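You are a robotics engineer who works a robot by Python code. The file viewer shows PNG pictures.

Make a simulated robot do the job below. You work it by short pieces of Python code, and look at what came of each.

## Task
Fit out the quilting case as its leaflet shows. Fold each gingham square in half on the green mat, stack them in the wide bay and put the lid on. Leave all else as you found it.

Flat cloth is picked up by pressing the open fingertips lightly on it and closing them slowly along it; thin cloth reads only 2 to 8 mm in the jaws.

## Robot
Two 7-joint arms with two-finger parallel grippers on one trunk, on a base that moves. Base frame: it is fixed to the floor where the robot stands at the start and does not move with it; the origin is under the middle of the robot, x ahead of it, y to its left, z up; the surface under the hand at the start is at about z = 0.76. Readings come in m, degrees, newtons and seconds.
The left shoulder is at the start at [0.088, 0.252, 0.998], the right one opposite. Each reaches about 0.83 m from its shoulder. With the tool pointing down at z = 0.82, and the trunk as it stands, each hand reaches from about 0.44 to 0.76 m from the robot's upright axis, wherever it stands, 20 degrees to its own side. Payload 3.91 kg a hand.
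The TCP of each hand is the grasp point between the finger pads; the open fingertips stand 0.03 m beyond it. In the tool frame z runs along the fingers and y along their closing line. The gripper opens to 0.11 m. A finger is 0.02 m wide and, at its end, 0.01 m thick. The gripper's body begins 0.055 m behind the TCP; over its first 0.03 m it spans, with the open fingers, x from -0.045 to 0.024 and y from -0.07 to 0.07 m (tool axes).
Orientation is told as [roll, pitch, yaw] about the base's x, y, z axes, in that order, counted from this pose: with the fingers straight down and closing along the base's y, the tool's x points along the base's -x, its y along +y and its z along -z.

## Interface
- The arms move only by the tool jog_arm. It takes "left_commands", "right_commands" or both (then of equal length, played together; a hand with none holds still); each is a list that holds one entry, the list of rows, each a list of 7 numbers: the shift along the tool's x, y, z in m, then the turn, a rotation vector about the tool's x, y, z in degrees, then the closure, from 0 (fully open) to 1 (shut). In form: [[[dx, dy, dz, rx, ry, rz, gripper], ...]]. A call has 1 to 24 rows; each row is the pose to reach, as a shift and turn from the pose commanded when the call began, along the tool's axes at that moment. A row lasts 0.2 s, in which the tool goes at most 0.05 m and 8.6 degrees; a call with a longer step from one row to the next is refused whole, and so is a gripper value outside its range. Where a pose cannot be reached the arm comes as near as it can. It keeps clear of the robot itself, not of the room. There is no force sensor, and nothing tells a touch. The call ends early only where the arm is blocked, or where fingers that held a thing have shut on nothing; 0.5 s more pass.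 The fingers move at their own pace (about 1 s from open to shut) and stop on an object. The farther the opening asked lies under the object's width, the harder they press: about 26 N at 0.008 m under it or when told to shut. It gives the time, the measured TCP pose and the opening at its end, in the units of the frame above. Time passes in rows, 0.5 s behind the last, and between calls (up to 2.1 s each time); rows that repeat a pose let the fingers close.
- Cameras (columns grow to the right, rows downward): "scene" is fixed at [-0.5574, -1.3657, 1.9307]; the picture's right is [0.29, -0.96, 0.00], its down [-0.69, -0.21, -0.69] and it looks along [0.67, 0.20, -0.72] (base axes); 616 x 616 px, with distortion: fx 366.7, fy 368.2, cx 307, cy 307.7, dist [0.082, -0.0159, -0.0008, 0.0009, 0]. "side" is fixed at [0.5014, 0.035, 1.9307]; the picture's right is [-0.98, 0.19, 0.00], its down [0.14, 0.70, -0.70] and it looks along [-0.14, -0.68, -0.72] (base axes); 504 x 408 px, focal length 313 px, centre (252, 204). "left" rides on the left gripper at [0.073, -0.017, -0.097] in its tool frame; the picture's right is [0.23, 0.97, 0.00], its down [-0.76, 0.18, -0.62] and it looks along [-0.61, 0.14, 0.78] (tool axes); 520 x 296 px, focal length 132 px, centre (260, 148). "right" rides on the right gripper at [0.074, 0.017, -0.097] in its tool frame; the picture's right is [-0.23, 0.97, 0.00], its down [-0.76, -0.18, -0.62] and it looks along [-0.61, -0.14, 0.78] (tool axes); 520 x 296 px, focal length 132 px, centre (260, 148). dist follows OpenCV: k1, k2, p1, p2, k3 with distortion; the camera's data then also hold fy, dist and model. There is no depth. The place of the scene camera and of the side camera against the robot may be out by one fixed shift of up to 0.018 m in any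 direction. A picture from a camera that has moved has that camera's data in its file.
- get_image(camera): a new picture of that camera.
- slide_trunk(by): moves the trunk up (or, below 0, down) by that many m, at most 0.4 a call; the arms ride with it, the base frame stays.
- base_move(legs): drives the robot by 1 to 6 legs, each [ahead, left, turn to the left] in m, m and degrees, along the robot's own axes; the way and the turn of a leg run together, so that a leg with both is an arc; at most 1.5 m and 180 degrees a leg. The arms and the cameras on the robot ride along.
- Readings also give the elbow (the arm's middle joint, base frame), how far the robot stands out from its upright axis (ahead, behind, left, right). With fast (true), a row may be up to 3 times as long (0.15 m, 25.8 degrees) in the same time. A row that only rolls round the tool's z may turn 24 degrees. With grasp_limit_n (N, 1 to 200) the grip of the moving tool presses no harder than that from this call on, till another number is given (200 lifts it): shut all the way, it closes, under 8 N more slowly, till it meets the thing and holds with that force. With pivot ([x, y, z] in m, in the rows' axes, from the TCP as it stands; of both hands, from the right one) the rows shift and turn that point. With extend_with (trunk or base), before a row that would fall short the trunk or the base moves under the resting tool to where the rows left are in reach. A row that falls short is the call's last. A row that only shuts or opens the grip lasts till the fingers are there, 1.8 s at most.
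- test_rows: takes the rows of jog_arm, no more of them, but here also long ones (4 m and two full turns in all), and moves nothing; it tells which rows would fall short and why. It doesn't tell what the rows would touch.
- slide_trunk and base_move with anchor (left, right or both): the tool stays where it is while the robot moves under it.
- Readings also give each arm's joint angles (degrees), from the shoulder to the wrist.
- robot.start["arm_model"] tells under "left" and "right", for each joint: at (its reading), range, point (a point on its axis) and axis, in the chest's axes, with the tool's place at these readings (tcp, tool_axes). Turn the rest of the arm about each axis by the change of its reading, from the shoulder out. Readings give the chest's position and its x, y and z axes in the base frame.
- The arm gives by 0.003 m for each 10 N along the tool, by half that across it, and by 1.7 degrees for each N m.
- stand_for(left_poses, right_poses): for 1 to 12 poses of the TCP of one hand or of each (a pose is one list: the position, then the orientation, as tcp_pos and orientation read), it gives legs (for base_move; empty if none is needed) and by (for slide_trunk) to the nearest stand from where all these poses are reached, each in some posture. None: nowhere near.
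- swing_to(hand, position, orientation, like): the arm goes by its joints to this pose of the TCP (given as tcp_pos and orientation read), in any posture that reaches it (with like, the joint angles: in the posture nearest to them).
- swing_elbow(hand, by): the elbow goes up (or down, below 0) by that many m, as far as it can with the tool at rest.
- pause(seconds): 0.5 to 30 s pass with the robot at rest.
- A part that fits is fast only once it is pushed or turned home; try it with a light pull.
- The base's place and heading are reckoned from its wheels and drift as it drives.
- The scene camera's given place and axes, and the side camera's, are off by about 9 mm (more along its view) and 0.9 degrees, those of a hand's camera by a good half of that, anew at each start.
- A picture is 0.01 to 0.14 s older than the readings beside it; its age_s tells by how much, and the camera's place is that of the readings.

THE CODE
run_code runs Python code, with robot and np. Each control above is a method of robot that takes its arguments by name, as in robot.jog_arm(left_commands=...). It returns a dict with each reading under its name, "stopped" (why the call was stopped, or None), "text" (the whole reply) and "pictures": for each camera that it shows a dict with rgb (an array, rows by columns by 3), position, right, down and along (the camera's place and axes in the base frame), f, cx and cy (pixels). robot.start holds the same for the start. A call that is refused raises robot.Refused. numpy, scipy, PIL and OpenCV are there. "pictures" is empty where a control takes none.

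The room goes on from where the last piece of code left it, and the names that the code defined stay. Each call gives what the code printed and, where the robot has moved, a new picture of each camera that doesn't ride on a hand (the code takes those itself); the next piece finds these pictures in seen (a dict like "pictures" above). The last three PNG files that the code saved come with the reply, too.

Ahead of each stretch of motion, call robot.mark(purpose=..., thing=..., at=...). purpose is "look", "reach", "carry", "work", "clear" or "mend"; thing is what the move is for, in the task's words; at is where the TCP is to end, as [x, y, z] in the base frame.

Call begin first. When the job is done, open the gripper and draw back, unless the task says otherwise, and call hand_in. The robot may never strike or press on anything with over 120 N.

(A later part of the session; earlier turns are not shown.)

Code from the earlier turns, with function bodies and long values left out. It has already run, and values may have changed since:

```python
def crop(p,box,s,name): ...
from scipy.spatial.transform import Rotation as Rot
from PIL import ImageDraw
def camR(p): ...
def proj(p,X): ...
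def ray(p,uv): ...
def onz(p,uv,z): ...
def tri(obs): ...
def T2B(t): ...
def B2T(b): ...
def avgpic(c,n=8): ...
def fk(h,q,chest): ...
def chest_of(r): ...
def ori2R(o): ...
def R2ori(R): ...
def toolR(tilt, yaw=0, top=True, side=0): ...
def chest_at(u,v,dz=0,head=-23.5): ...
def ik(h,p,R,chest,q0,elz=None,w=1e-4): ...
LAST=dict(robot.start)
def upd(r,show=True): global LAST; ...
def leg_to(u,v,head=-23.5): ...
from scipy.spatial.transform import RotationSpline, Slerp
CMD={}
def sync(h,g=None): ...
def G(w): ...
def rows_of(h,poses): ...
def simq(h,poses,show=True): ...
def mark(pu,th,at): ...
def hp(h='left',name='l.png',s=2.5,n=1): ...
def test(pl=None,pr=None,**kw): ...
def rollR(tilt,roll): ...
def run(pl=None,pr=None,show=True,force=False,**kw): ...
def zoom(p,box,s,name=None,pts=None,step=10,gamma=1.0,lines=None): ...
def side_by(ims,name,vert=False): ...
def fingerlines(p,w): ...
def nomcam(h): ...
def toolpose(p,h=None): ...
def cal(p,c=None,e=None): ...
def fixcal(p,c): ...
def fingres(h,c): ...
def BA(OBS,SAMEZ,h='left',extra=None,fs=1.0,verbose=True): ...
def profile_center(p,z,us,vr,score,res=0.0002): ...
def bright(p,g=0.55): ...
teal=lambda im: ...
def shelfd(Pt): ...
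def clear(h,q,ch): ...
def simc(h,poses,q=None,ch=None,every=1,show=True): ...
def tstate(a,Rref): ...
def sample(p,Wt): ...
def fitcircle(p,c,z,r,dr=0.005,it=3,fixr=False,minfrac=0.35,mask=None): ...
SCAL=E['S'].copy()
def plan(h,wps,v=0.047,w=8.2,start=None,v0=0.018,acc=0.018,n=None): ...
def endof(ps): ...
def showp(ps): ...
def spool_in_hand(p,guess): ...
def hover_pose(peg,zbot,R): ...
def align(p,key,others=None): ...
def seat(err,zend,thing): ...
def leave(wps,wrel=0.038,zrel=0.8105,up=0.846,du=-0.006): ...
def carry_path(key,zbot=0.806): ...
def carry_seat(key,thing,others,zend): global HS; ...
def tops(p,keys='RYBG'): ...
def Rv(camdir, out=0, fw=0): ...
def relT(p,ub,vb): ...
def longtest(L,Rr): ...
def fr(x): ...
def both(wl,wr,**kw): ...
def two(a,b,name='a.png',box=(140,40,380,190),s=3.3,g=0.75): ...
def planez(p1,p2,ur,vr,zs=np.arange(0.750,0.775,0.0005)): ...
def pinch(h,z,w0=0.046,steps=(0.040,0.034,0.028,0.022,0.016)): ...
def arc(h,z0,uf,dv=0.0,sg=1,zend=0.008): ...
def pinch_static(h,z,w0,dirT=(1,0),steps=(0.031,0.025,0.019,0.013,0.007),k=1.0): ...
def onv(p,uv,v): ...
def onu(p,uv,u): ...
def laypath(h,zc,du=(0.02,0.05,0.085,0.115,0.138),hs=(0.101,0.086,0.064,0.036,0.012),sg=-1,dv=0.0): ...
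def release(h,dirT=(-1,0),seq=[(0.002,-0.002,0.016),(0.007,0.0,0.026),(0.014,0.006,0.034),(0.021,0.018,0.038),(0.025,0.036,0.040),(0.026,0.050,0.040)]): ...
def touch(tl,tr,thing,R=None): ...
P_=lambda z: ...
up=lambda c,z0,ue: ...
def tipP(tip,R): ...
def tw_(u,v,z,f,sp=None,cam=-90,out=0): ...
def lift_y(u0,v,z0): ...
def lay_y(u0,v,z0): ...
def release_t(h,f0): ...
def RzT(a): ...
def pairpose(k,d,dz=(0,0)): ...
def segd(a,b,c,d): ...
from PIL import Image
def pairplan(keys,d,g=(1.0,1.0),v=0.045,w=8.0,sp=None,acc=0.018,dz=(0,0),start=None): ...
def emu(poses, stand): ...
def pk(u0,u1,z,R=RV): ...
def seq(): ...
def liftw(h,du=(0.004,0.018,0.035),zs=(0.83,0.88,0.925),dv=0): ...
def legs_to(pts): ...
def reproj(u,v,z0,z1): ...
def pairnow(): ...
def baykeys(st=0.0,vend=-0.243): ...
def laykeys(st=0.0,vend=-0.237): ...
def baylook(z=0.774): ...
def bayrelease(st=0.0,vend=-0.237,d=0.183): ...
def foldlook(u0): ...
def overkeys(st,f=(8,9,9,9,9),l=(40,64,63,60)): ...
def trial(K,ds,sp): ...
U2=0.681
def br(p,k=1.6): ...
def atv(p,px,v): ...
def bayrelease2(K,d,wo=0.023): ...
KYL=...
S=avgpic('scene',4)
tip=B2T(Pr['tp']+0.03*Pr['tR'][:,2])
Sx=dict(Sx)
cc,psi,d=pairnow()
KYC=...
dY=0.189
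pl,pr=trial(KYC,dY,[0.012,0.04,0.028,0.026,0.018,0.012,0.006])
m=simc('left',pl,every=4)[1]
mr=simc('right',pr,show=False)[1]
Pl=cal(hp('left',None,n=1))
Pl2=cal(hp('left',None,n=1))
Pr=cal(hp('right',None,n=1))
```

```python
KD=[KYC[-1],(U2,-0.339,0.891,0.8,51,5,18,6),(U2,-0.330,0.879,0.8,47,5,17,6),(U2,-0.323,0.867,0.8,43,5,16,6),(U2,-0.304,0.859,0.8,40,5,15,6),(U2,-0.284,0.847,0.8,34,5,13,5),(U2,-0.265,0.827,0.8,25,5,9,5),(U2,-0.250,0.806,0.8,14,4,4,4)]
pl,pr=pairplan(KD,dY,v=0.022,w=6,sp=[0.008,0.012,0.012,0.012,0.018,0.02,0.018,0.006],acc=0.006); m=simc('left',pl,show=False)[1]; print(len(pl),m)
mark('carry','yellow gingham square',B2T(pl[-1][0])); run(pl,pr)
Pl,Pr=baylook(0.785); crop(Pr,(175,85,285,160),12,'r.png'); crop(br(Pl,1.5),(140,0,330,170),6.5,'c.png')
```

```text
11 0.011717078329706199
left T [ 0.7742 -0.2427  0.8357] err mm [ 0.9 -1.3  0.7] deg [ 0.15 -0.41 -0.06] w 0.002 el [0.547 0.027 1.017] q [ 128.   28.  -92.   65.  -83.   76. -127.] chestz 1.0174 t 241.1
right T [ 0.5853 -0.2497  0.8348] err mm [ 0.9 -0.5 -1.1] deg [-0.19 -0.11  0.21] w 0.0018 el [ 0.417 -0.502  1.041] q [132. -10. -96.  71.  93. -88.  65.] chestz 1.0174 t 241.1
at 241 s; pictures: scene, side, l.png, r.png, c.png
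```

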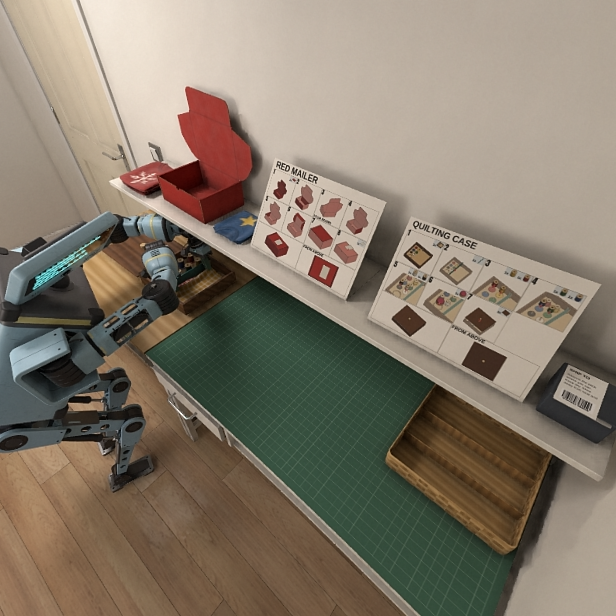

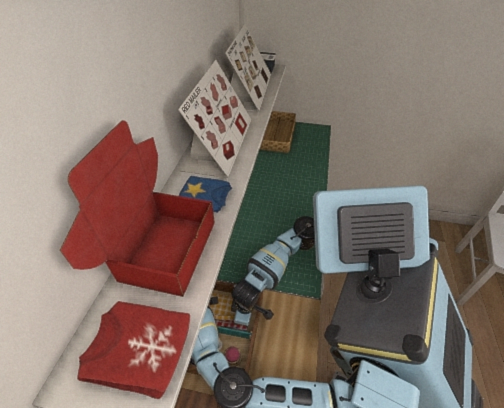

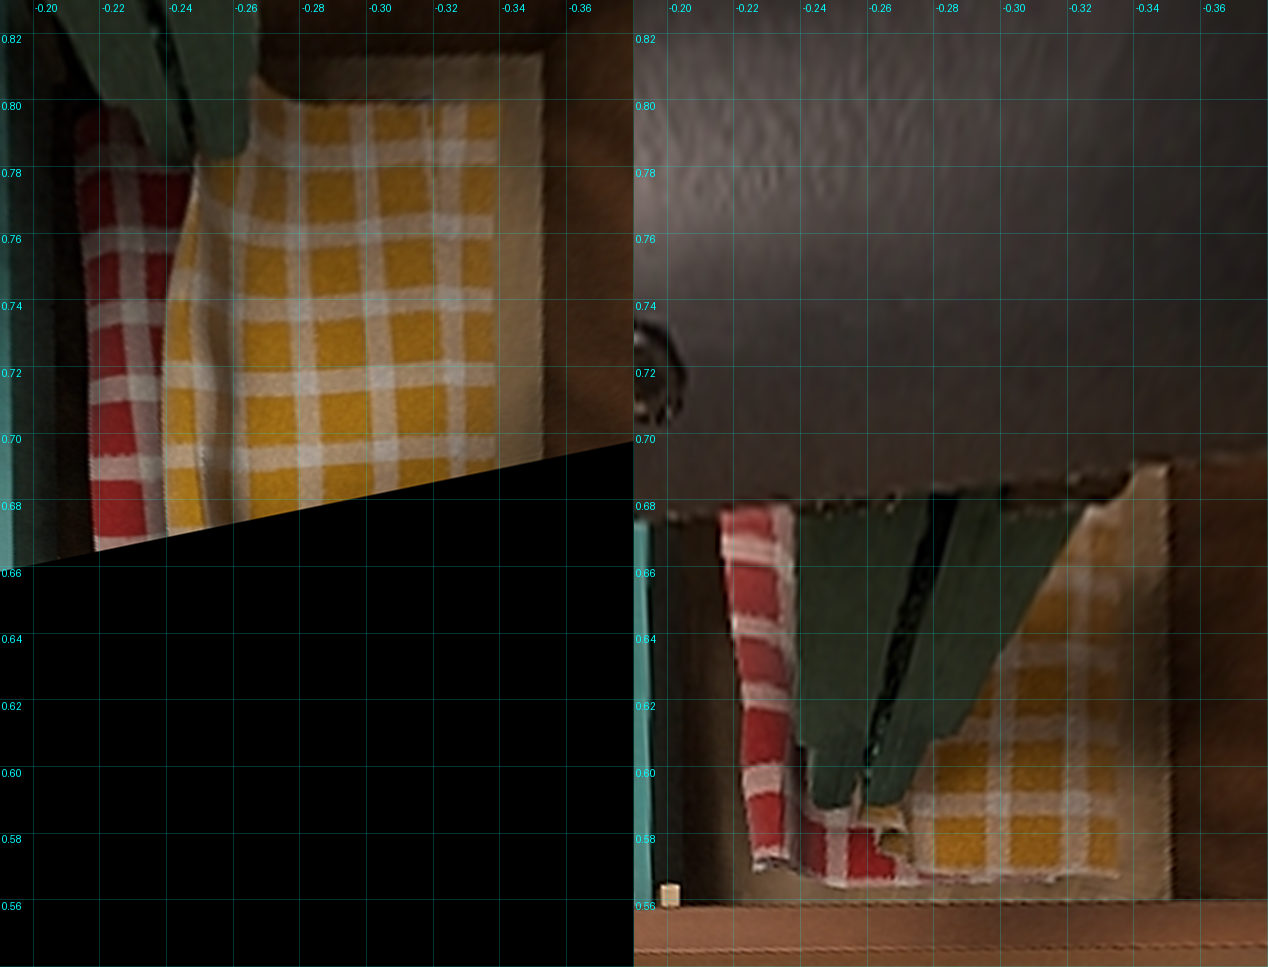

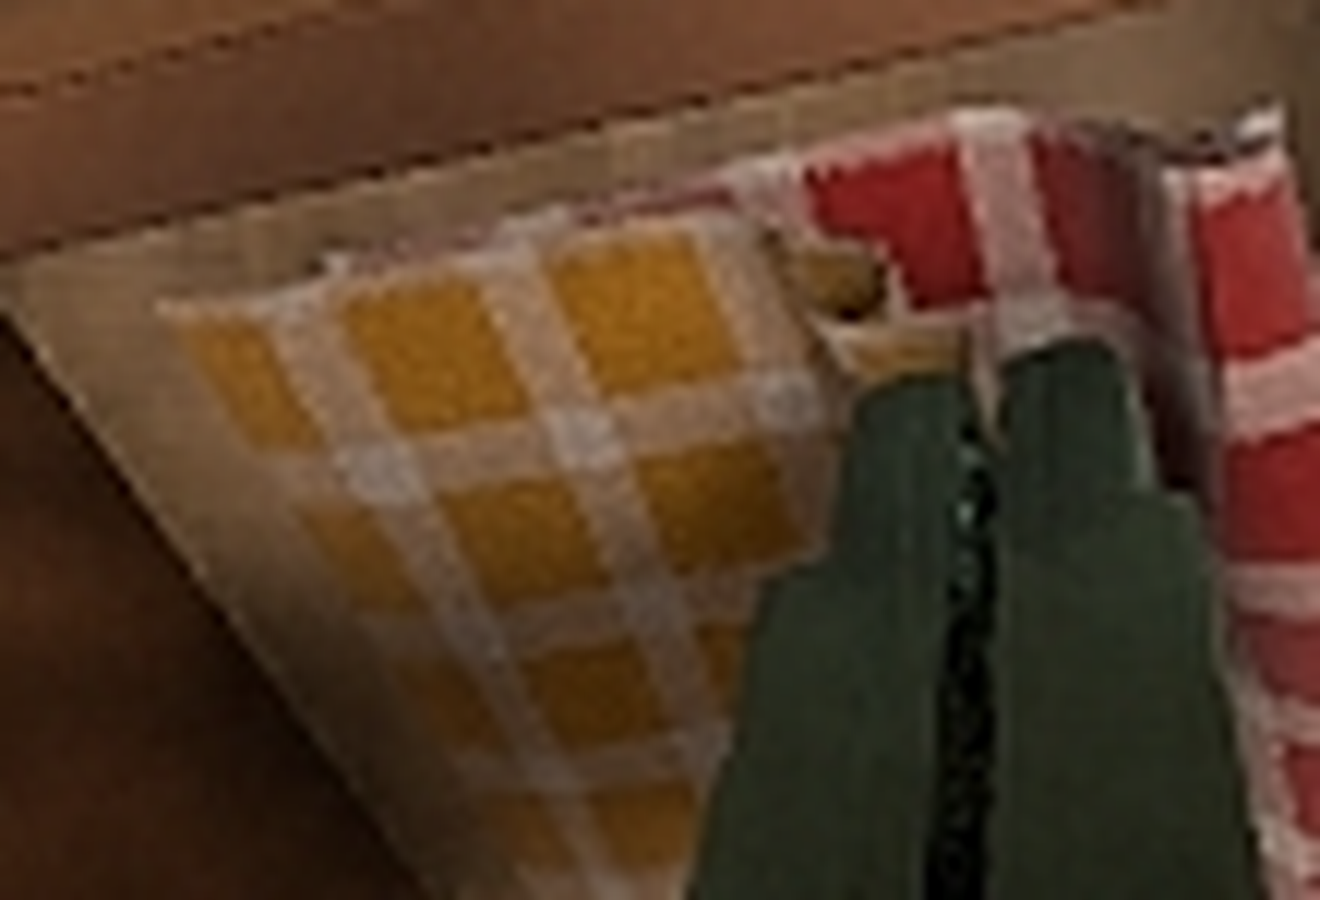

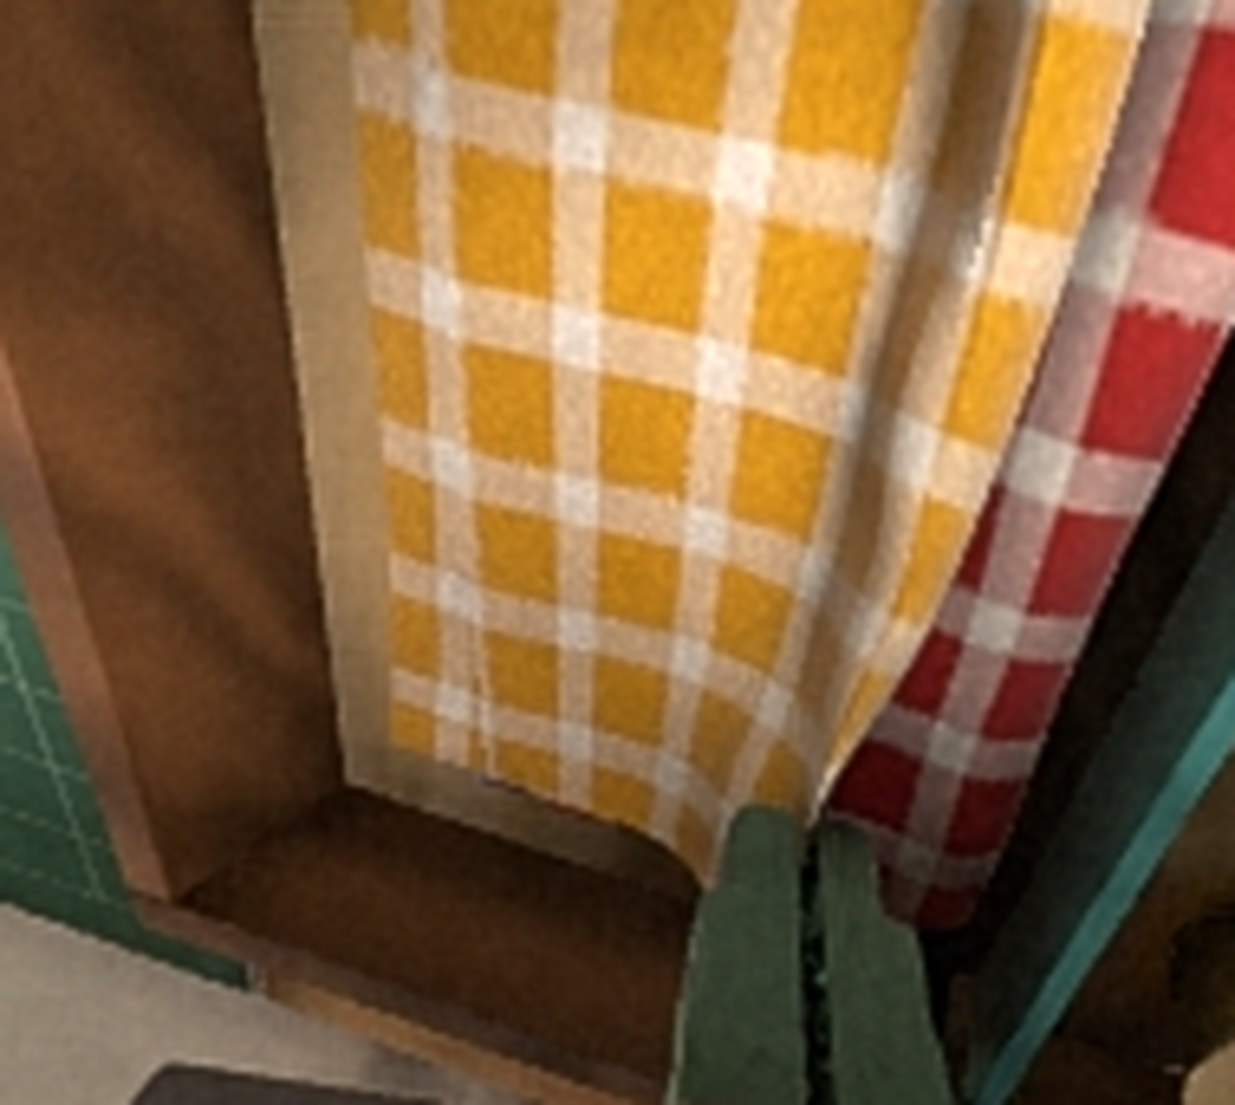

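```python
u_,v_,z_=U2,-0.250,0.806
ks=[((u_,v_+0.005,z_-0.002,0.8,14,4,3,4),0),((u_,v_+0.010,z_-0.003,0.8,14,4,2,4),0),((u_,v_+0.013,z_-0.003,0.8,14,4,1,4),0.012),((u_,v_+0.016,z_-0.002,0.8,14,4,0,4),0.021),((u_,v_+0.018,z_+0.003,0.8,15,4,0,4),0.022),
    ((u_,v_+0.019,z_+0.013,0.8,19,5,0,5),0.022),((u_,v_+0.020,z_+0.028,0.8,26,5,0,6),0.022),((u_,v_+0.020,z_+0.044,0.8,33,6,0,7),0.022),((u_,v_+0.018,z_+0.056,0.8,38,6,0,8),0.022)]
Q=[(pairpose(k,dY),G(w)) for k,w in ks]
pl=[(q[0][0],q[0][1],g) for q,g in Q]; pr=[(q[1][0],q[1][1],g) for q,g in Q]; Kout=ks[-1][0]
m=simc('left',pl,show=False)[1]; print(m); assert m>0
mark('clear','yellow gingham square',B2T(pl[-1][0])); run(pl,pr)
Pl,Pr=baylook(0.785); crop(br(Pl,1.3),(0,0,520,296),2.5,'c.png'); crop(Pr,(160,60,330,180),7,'r.png')
```

```text
0.0074365198857266335
left T [ 0.7734 -0.2119  0.8862] err mm [1.3 0.5 0.7] deg [-0.12 -0.29 -0.11] w 0.0209 el [0.524 0.111 1.002] q [ 124.   43.  -82.   76.  -72.   64. -133.] chestz 1.0165 t 243.4
right T [ 0.5839 -0.2337  0.8915] err mm [ 1.6 -0.3 -0.2] deg [-0.1   0.2  -0.01] w 0.0213 el [ 0.413 -0.506  1.068] q [137. -10. -90.  73.  94. -88.  67.] chestz 1.0165 t 243.4
at 243 s; pictures: scene, side, l.png, c.png, r.png
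```

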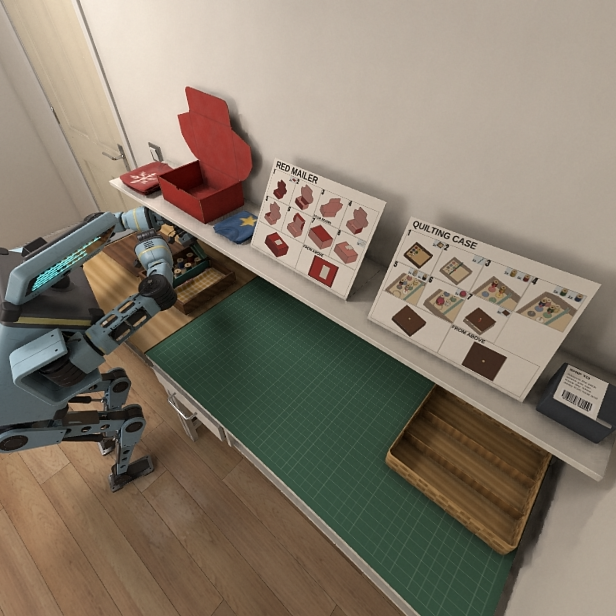

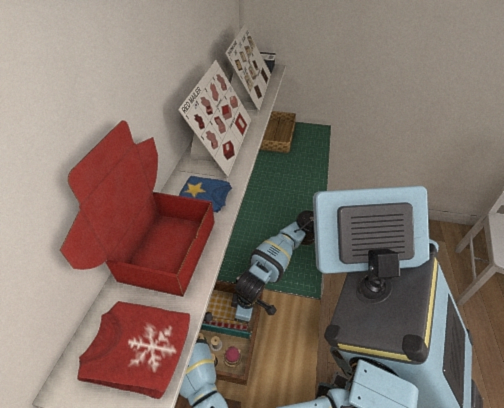

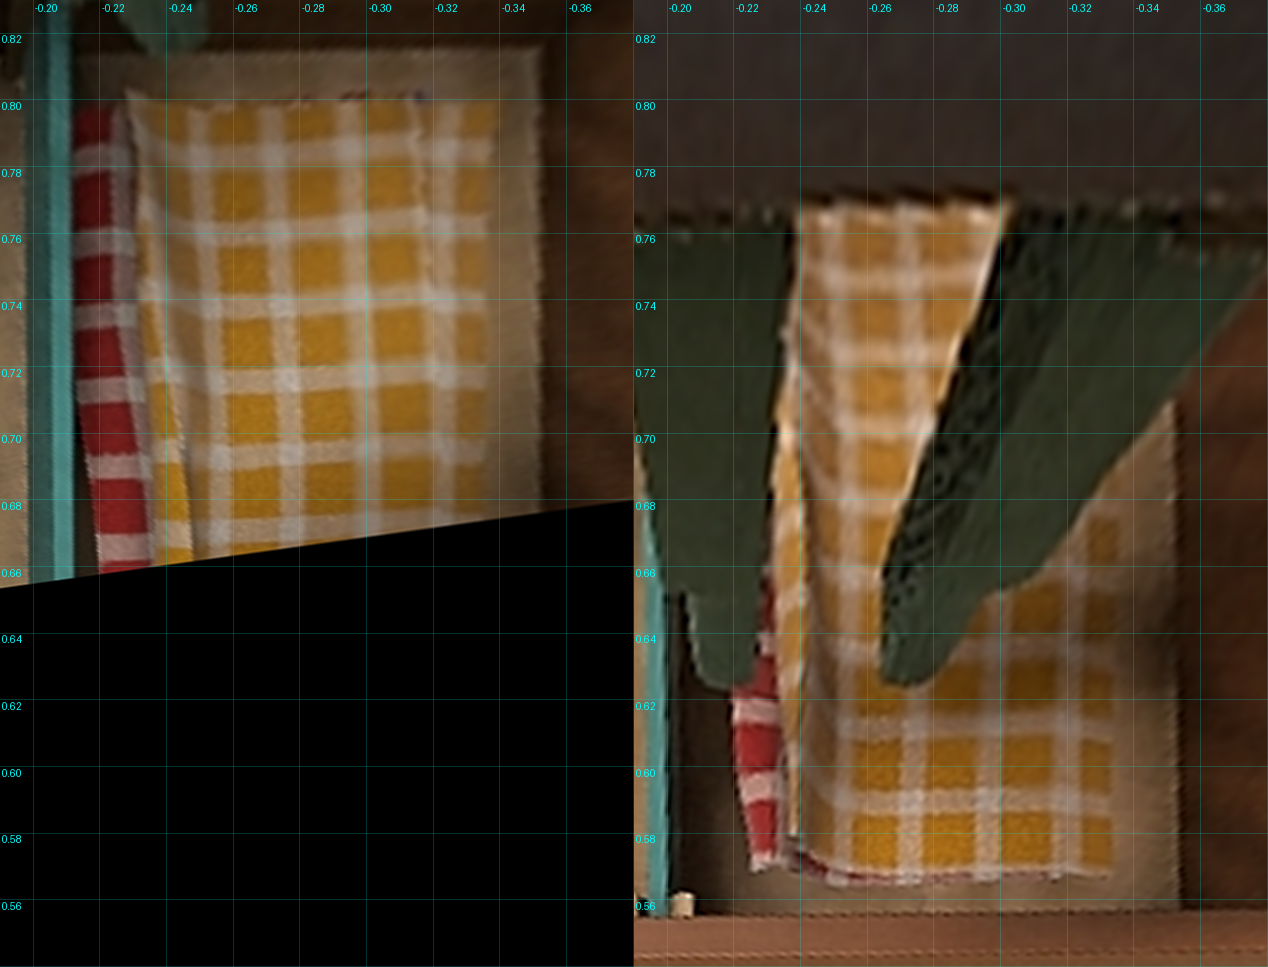

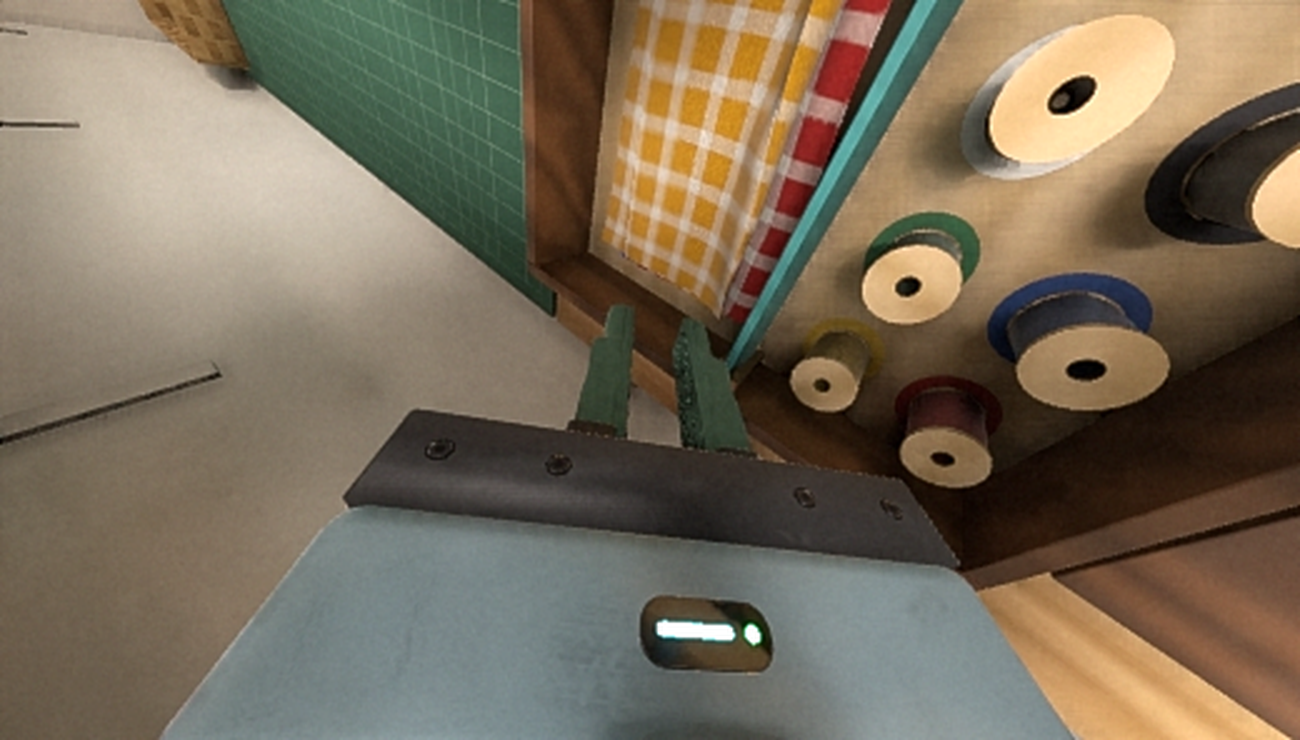

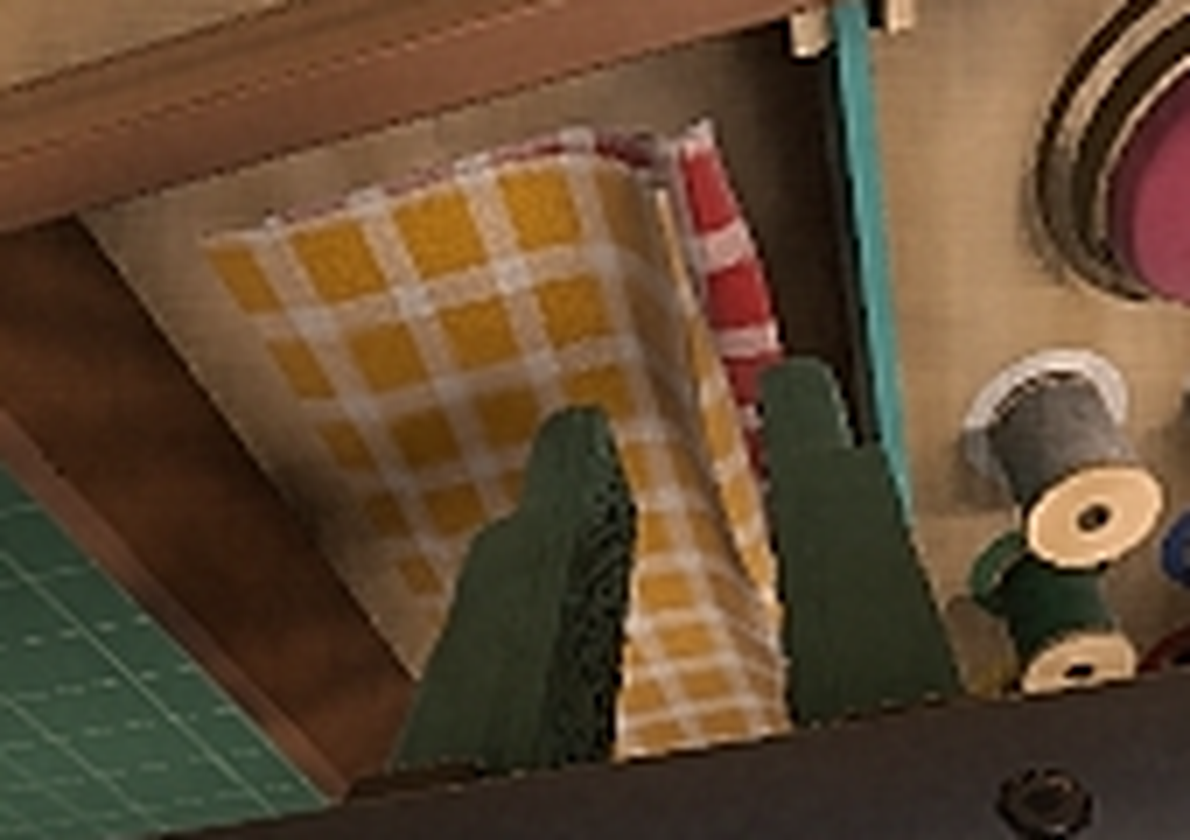

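```python
Pl=cal(hp('left',None,n=6)); Pr=cal(hp('right',None,n=6)); D=avgpic('side',6)
crop(br(Pl,1.3),(270,0,370,135),9,'l.png'); crop(br(Pr,1.4),(235,70,295,175),11,'r.png'); crop(br(D,1.5),(200,295,260,345),18,'d.png')
```

```text
at 243 s; pictures: l.png, r.png, d.png
```

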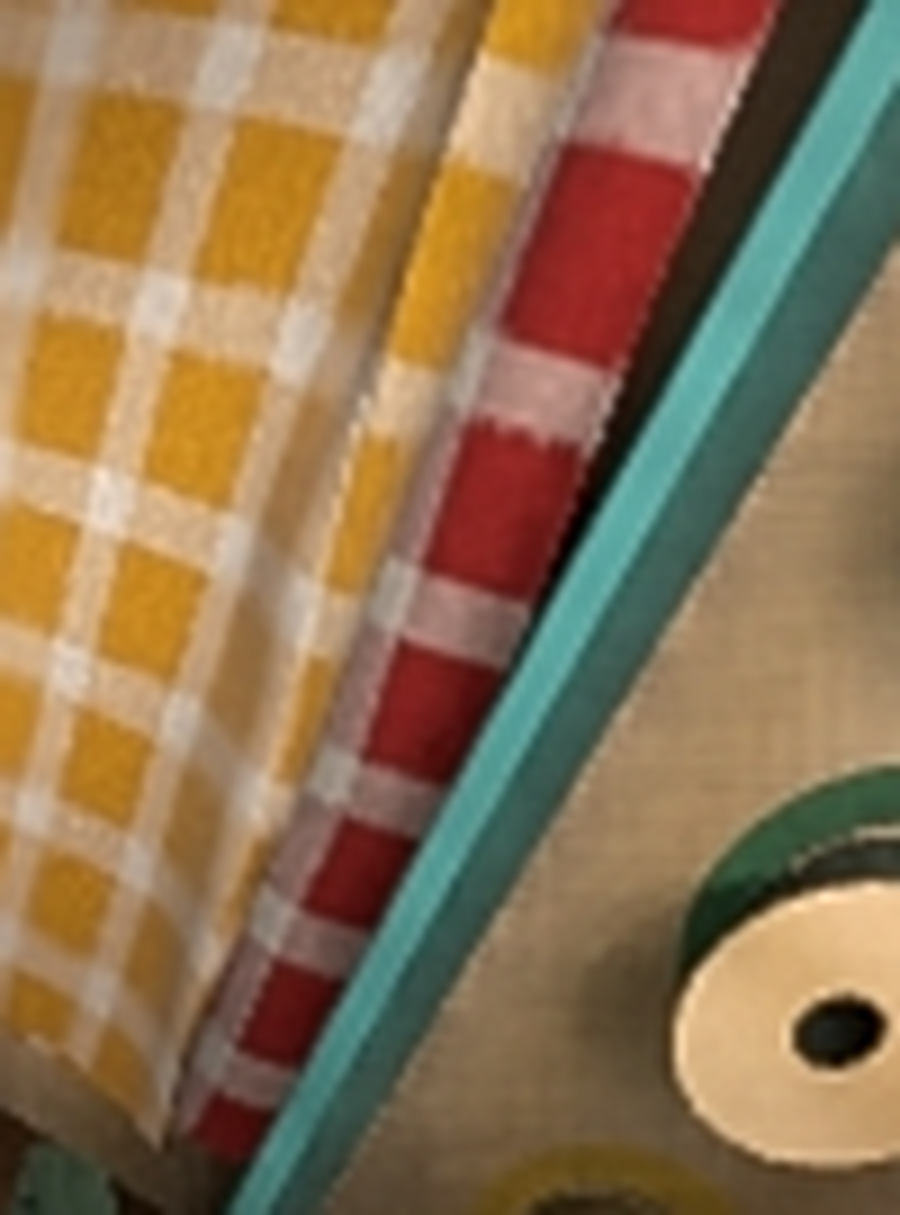

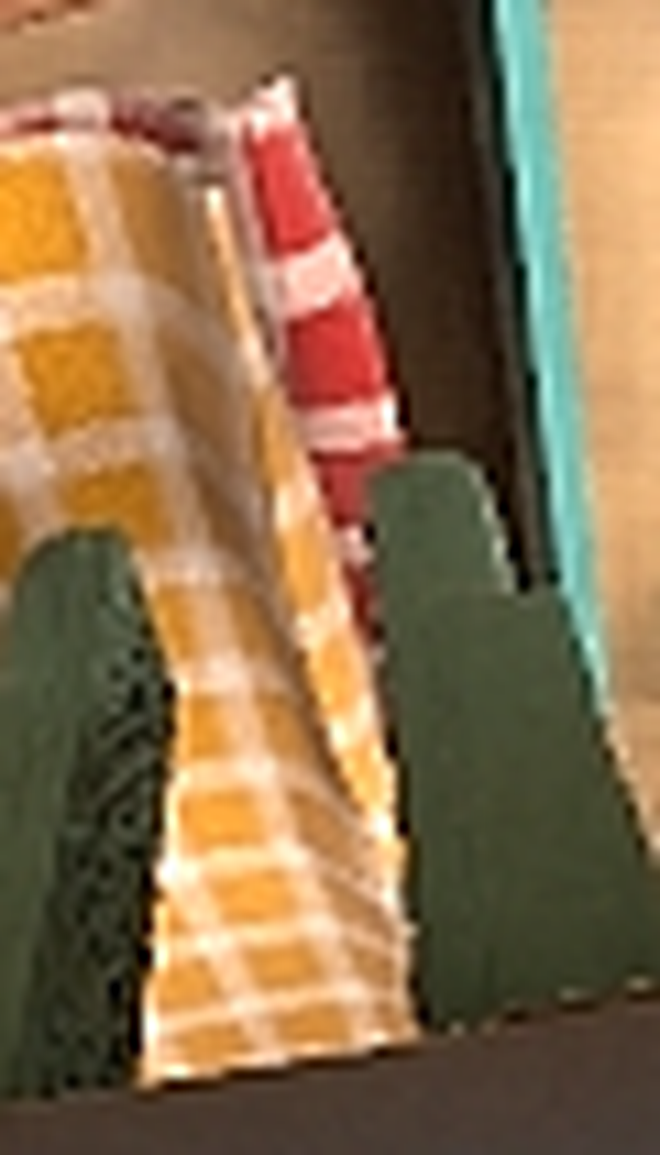

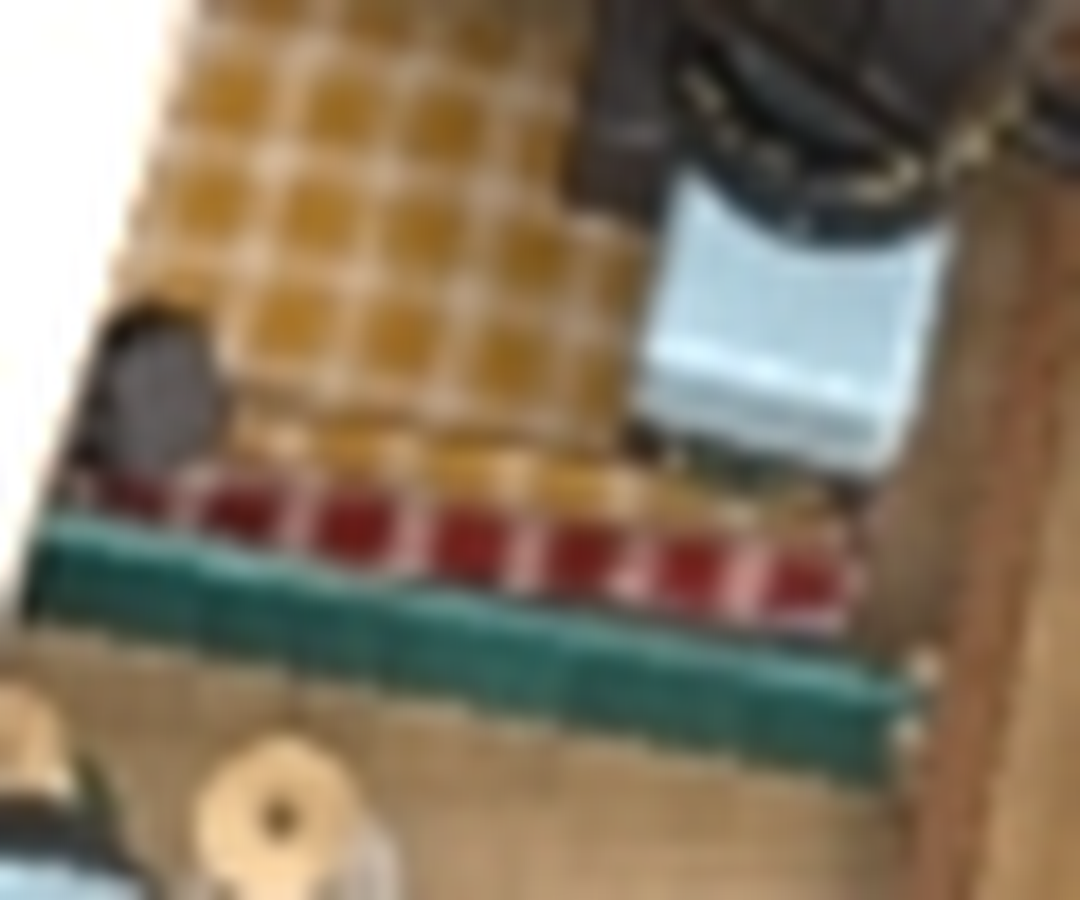

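```python
def atu(p,px,u):
    a=B2T(onz(p,px,0.78)); b=B2T(onz(p,px,0.80)); t=(u-a[0])/(b[0]-a[0]); return (a+t*(b-a)).round(4)
R2=lambda x,y:(235+x/11,70+y/11); L2=lambda x,y:(270+x/9,y/9)
for f_,t_ in zip([(130,290),(150,435),(190,565),(225,670),(270,770)],[(255,370),(295,510),(325,625),(350,730),(380,820)]):
    a=B2T(onz(Pr,R2(*f_),0.783)); print(a.round(4),atu(Pr,R2(*t_),a[0]))
for nm,l_,r_ in [('flat4',(385,95),(225,670)),('flat5',(300,345),(270,770)),('top4',(500,115),(350,730)),('top5',(400,395),(380,820))]:
    X,e=tri([(Pl,L2(*l_)),(Pr,R2(*r_))]); print(nm,B2T(X).round(4),e)
```

```text
[ 0.5906 -0.2522  0.783 ] [ 0.5906 -0.2352  0.8127]
[ 0.6123 -0.2557  0.783 ] [ 0.6123 -0.2348  0.8104]
[ 0.6357 -0.2559  0.783 ] [ 0.6357 -0.2351  0.805 ]
[ 0.6577 -0.2556  0.783 ] [ 0.6577 -0.2354  0.8039]
[ 0.682  -0.2533  0.783 ] [ 0.682  -0.2344  0.8005]
flat4 [ 0.6684 -0.2603  0.7712] [array([ 2.4, -0.2]), array([-1. ,  0.8])]
flat5 [ 0.6923 -0.2578  0.7739] [array([ 2.6, -0.1]), array([-1.1,  0.9])]
top4 [ 0.6697 -0.2383  0.7913] [array([ 2. , -0.2]), array([-0.8,  0.5])]
top5 [ 0.6934 -0.237   0.7901] [array([ 1.7, -0. ]), array([-0.7,  0.5])]
at 243 s; pictures: none, as the robot has not moved
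```

```python
ch=chest_of(LAST); q0=np.array(LAST['left_joint angles'])
KN=np.array([0.690,0.158]); CC=np.array([0.6835,-0.21])
for top,tilt,yaw in [(False,25,0),(False,30,0),(False,30,-20),(False,30,20),(False,35,-45),(True,30,0),(True,35,-30)]:
    R=toolR(tilt,yaw,top)
    w=[((0.73,-0.05,0.885),None,None),((*KN,0.86),R,None),((*KN,0.80),R,None)]
    w[0]=(w[0][0],Slerp([0,1],Rot.from_matrix([CMD['left']['R'],R]))(0.5).as_matrix(),None)
    p1=plan('left',w); q1,m1=simc('left',p1,show=False)
    p2=plan('left',[((*KN,0.88),R,None),((*CC,0.88),R,None),((*CC,0.86),R,None)],start=dict(p=p1[-1][0],R=R,g=1.0)); q2,m2=simc('left',p2,q=q1,show=False)
    print(top,tilt,yaw,len(p1),q1.round(0),q2.round(0),'%.3f %.3f'%(m1,m2))
ims=[]
for nm in ['A1','A2','B1','B4','B5','B13']:
    p=globals()[nm]; c_=proj(p,T2B([0.684,0.149,0.79])); print(nm,B2T(p['position']).round(3),c_.round(0))
    x,y=int(c_[0]),int(c_[1]); ims.append(Image.fromarray(br(p,1.4)['rgb']).crop((x-25,y-25,x+25,y+25)).resize((400,400),Image.LANCZOS))
I=Image.new('RGB',(1200,800)); [I.paste(m,(400*(i%3),400*(i//3))) for i,m in enumerate(ims)]; I.save('c.png')
```

```text
False 25 0 11 [ 124.   90.  -94.  106. -106.   64. -144.] [ 129.   39.  -90.  106. -111.   88.  -98.] -0.013 0.008
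False 30 0 11 [ 123.   92.  -95.  109. -111.   59. -141.] [ 128.   40.  -90.  109. -117.   88.  -95.] -0.010 0.023
False 30 -20 12 [ 111.   93.  -83.  105.  -95.   53. -172.] [ 112.   43.  -70.  111. -121.   88. -122.] -0.008 0.019
False 30 20 12 [ 126.   88.  -97.  111. -120.   69. -115.] [ 130.   34.  -92.  105. -116.   97.  -76.] -0.013 0.020
False 35 -45 12 [  -3.  145.  -35.   96. -123.  -41. -125.] [ -11.  145.   33.  112.  -92.   24. -135.] 0.001 0.017
True 30 0 24 [ 120.   92.  -91.  109. -111.   59.   39.] [ 126.   40.  -87.  109. -118.   90.   84.] 0.009 0.024
True 35 -30 20 [119.  95. -93. 103. -86.  47.  -9.] [ 125.   49.  -87.  115. -117.   71.   55.] 0.009 0.030
A1 [0.651 0.374 1.014] [365. 133.]
A2 [0.698 0.371 0.932] [410. 170.]
B1 [0.74  0.404 0.927] [423. 204.]
B4 [0.522 0.371 0.982] [409.  47.]
B5 [0.523 0.371 0.928] [470.  20.]
B13 [0.644 0.42  0.928] [459. 136.]
at 243 s; pictures: c.png
```

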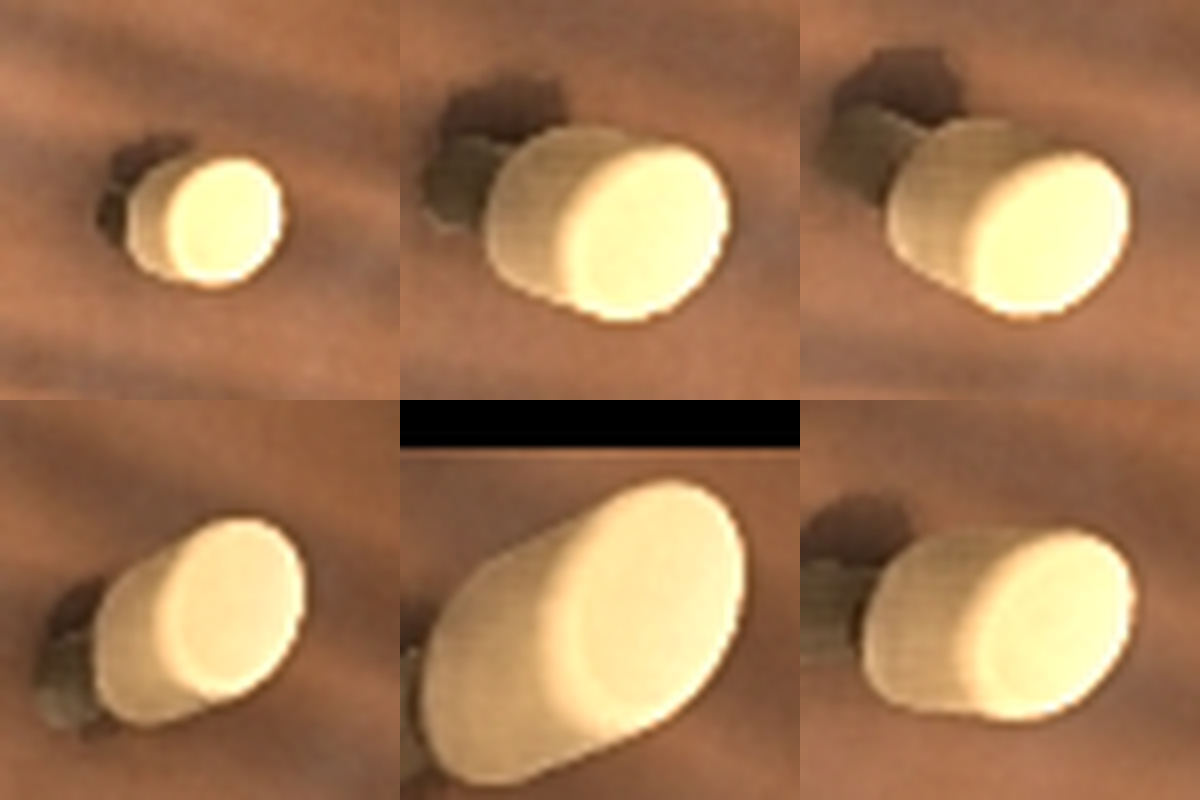

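```python
obs=[];org={}
for nm,c8 in zip(['A1','A2','B1','B4','B5','B13'],[(226,220),(243,233),(250,234),(230,208),(243,208),(246,225)]):
    p=globals()[nm]; c_=proj(p,T2B([0.684,0.149,0.79])); o=np.array([int(c_[0])-25,int(c_[1])-25]); org[nm]=o
    obs.append((p,o+np.array(c8)/8))
X,e=tri(obs); print(B2T(X).round(4),e); KT=B2T(X)
ims=[]
for nm in ['A2','B1','B4']:
    p=globals()[nm]; o=org[nm]-[10,0]; I=Image.fromarray(br(p,1.4)['rgb']).crop((o[0],o[1],o[0]+60,o[1]+50)).resize((480,400),Image.LANCZOS); dr=ImageDraw.Draw(I)
    th=np.linspace(0,2*np.pi,40)
    for z,r,col in [(KT[2],0.011,'cyan'),(KT[2]-0.012,0.011,'lime'),(0.7688,0.006,'red')]:
        P=T2B(np.stack([KT[0]+r*np.cos(th),KT[1]+r*np.sin(th),np.full(40,z)],1)); dr.line([tuple(x) for x in (proj(p,P)-o)*8],fill=col)
    ims.append(I)
I=Image.new('RGB',(1440,400)); [I.paste(m,(480*i,0)) for i,m in enumerate(ims)]; I.save('c.png')
crop(br(Pl,1.8),(370,190,520,296),8,'l.png')
```

```text
[0.6815 0.1472 0.7942] [array([-0.5, -0.1]), array([-0.2, -0.2]), array([-0.9, -0.2]), array([ 0.4, -0.1]), array([ 1.5, -0.2]), array([0.4, 0.1])]
at 243 s; pictures: c.png, l.png
```

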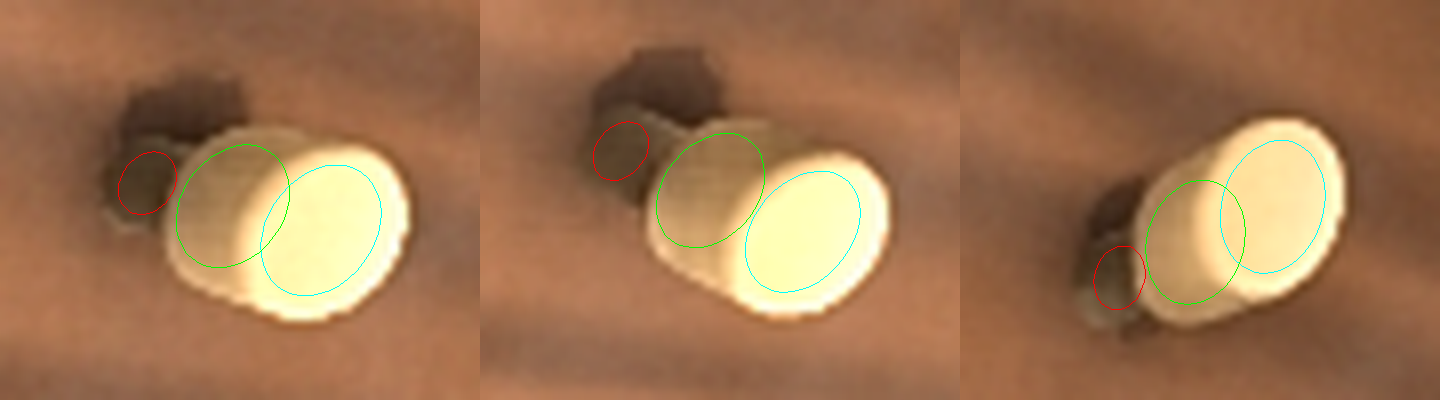

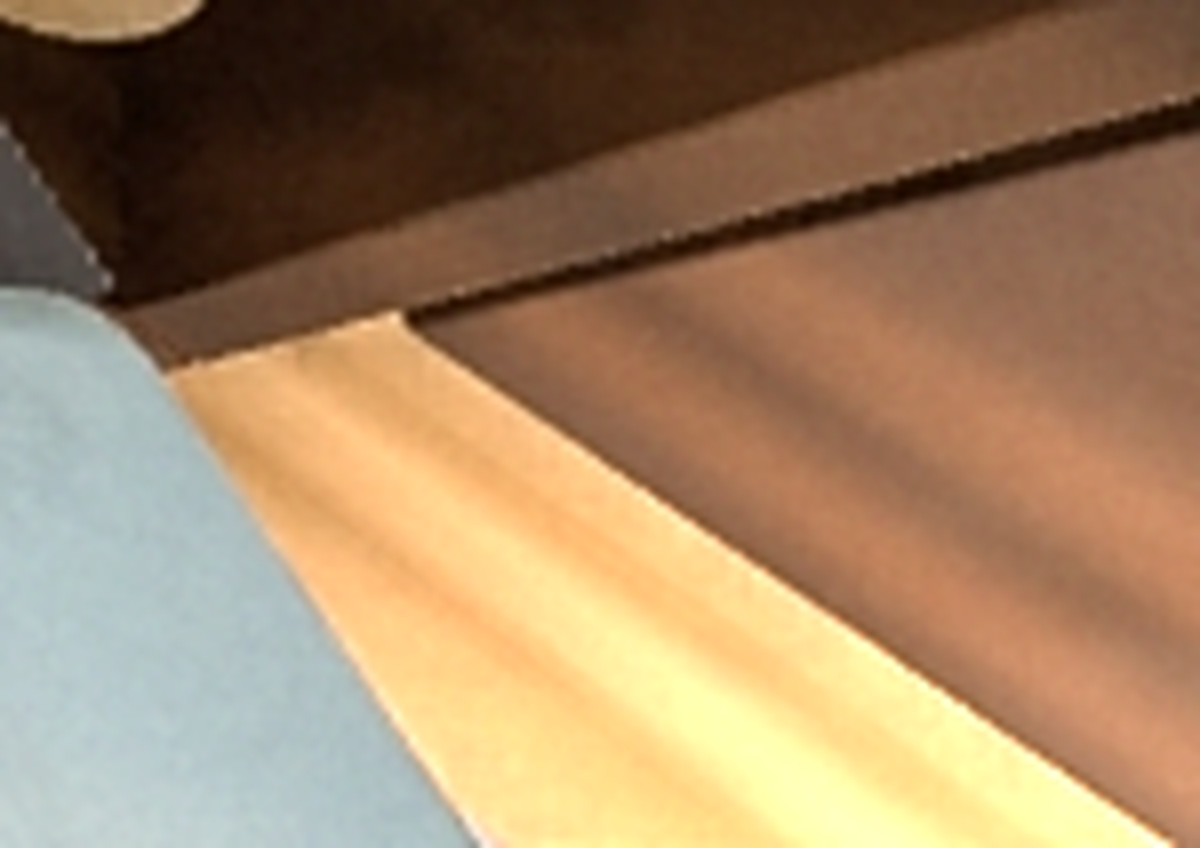

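```python
obs2=[(cal(p) if 'calibrated' not in p else p,uv) for p,uv in obs]
try:
    X,e=tri(obs2); print(B2T(X).round(4),e)
except Exception as ex_: print(ex_)
def Rl(l,f): return RzT(-90)@Rv(-90,f,l)
RG=toolR(30,0,False); print(np.degrees(Rot.from_matrix(Rl(0,30).T@RG).magnitude()))
wl=[(tipP((0.745,-0.13,0.860),Rl(32,20)),Rl(32,20),G(0.03)),(tipP((0.70,0.03,0.852),Rl(13,29)),Rl(13,29),G(0.05)),(tipP((0.668,0.156,0.826),RG),RG,G(0.06))]
RR=RzT(-12)@Rv(-90)
wr=[((0.572,-0.36,0.90),RzT(-50)@Rv(-90,3,0),G(0.022)),((0.555,-0.46,0.90),RR,G(0.022))]
pl,pr=both(wl,wr); print(len(pl)); m=simc('left',pl,every=2)[1]; mr=simc('right',pr,every=4)[1]; print(m,mr,test(pl,pr))
```

```text
[0.6833 0.1503 0.7968] [array([-0.4,  0.2]), array([ 0.5, -0.2]), array([0.4, 0. ]), array([-0.6,  0.4]), array([-0.1,  0.1]), array([ 0.7, -0.2])]
2.2606204330703192e-14
11
[ 0.75  -0.157  0.885] [ 125.   55.  -84.   92.  -80.   60. -126.] e0.0000 el [0.492 0.17  1.006] wr [ 0.704 -0.052  1.036] clear 0.005
[ 0.722 -0.079  0.883] [ 127.   68.  -86.  105.  -91.   60. -121.] e0.0000 el [0.442 0.228 1.01 ] wr [0.651 0.002 1.039] clear 0.006
[ 0.696 -0.     0.88 ] [ 128.   79.  -86.  113.  -98.   65. -124.] e0.0000 el [0.391 0.266 1.011] wr [0.611 0.051 1.041] clear 0.016
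[0.673 0.079 0.872] [ 128.   89.  -87.  117. -103.   68. -132.] e0.0000 el [0.338 0.293 1.008] wr [0.58  0.103 1.036] clear 0.040
[0.656 0.143 0.856] [ 127.   96.  -88.  118. -106.   68. -140.] e0.0000 el [0.297 0.306 1.006] wr [0.562 0.147 1.02 ] clear 0.064
[0.653 0.156 0.852] [ 126.   98.  -88.  118. -107.   68. -142.] e0.0000 el [0.289 0.308 1.005] wr [0.558 0.156 1.017] clear 0.069
[ 0.576 -0.327  0.899] [135.   6. -88.  85.  97. -90.  35.] e0.0000 el [ 0.402 -0.595  1.063] wr [ 0.562 -0.333  1.089] clear 0.033
[ 0.564 -0.418  0.9  ] [134.  19. -87.  91.  98. -94.  -3.] e0.0000 el [ 0.374 -0.665  1.054] wr [ 0.561 -0.422  1.09 ] clear 0.035
[ 0.555 -0.46   0.9  ] [134.  25. -86.  94.  98. -97. -23.] e0.0000 el [ 0.357 -0.694  1.051] wr [ 0.555 -0.46   1.09 ] clear 0.040
0.004836675631074344 0.031697363980047015 every row is in reach
at 243 s; pictures: scene, side
```

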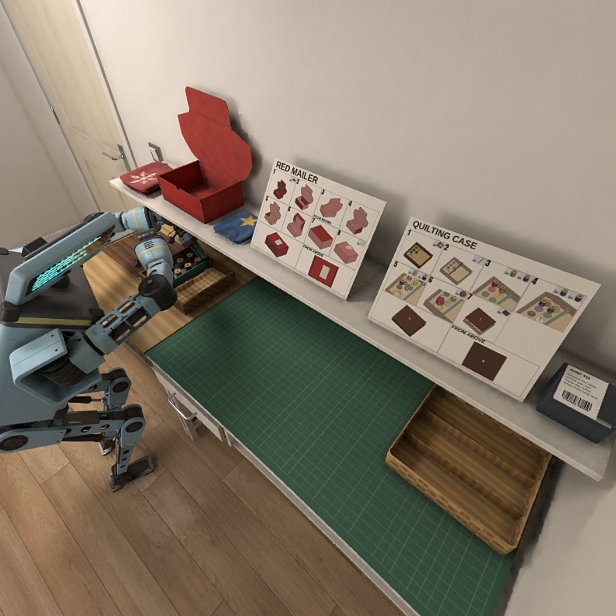

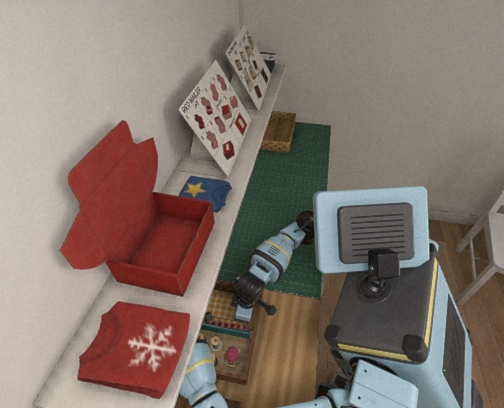

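```python
mark('reach','lid',B2T(pl[-1][0])); run(pl,pr)
L1=cal(hp('left','l.png',n=4)); R1=cal(hp('right','r.png',n=4))
```

```text
left T [0.6557 0.1569 0.8513] err mm [ 2.7  0.9 -0.7] deg [-0.  -0.1 -0.3] w 0.0598 el [0.29  0.307 1.005] q [ 127.   97.  -89.  117. -107.   67. -142.] chestz 1.0169 t 246.1
right T [ 0.5564 -0.4604  0.8994] err mm [ 1.4 -0.4 -0.6] deg [ 0.04  0.2  -0.1 ] w 0.0213 el [ 0.357 -0.693  1.051] q [133.  24. -86.  94.  98. -97. -23.] chestz 1.0169 t 246.1
at 246 s; pictures: scene, side, l.png, r.png
```

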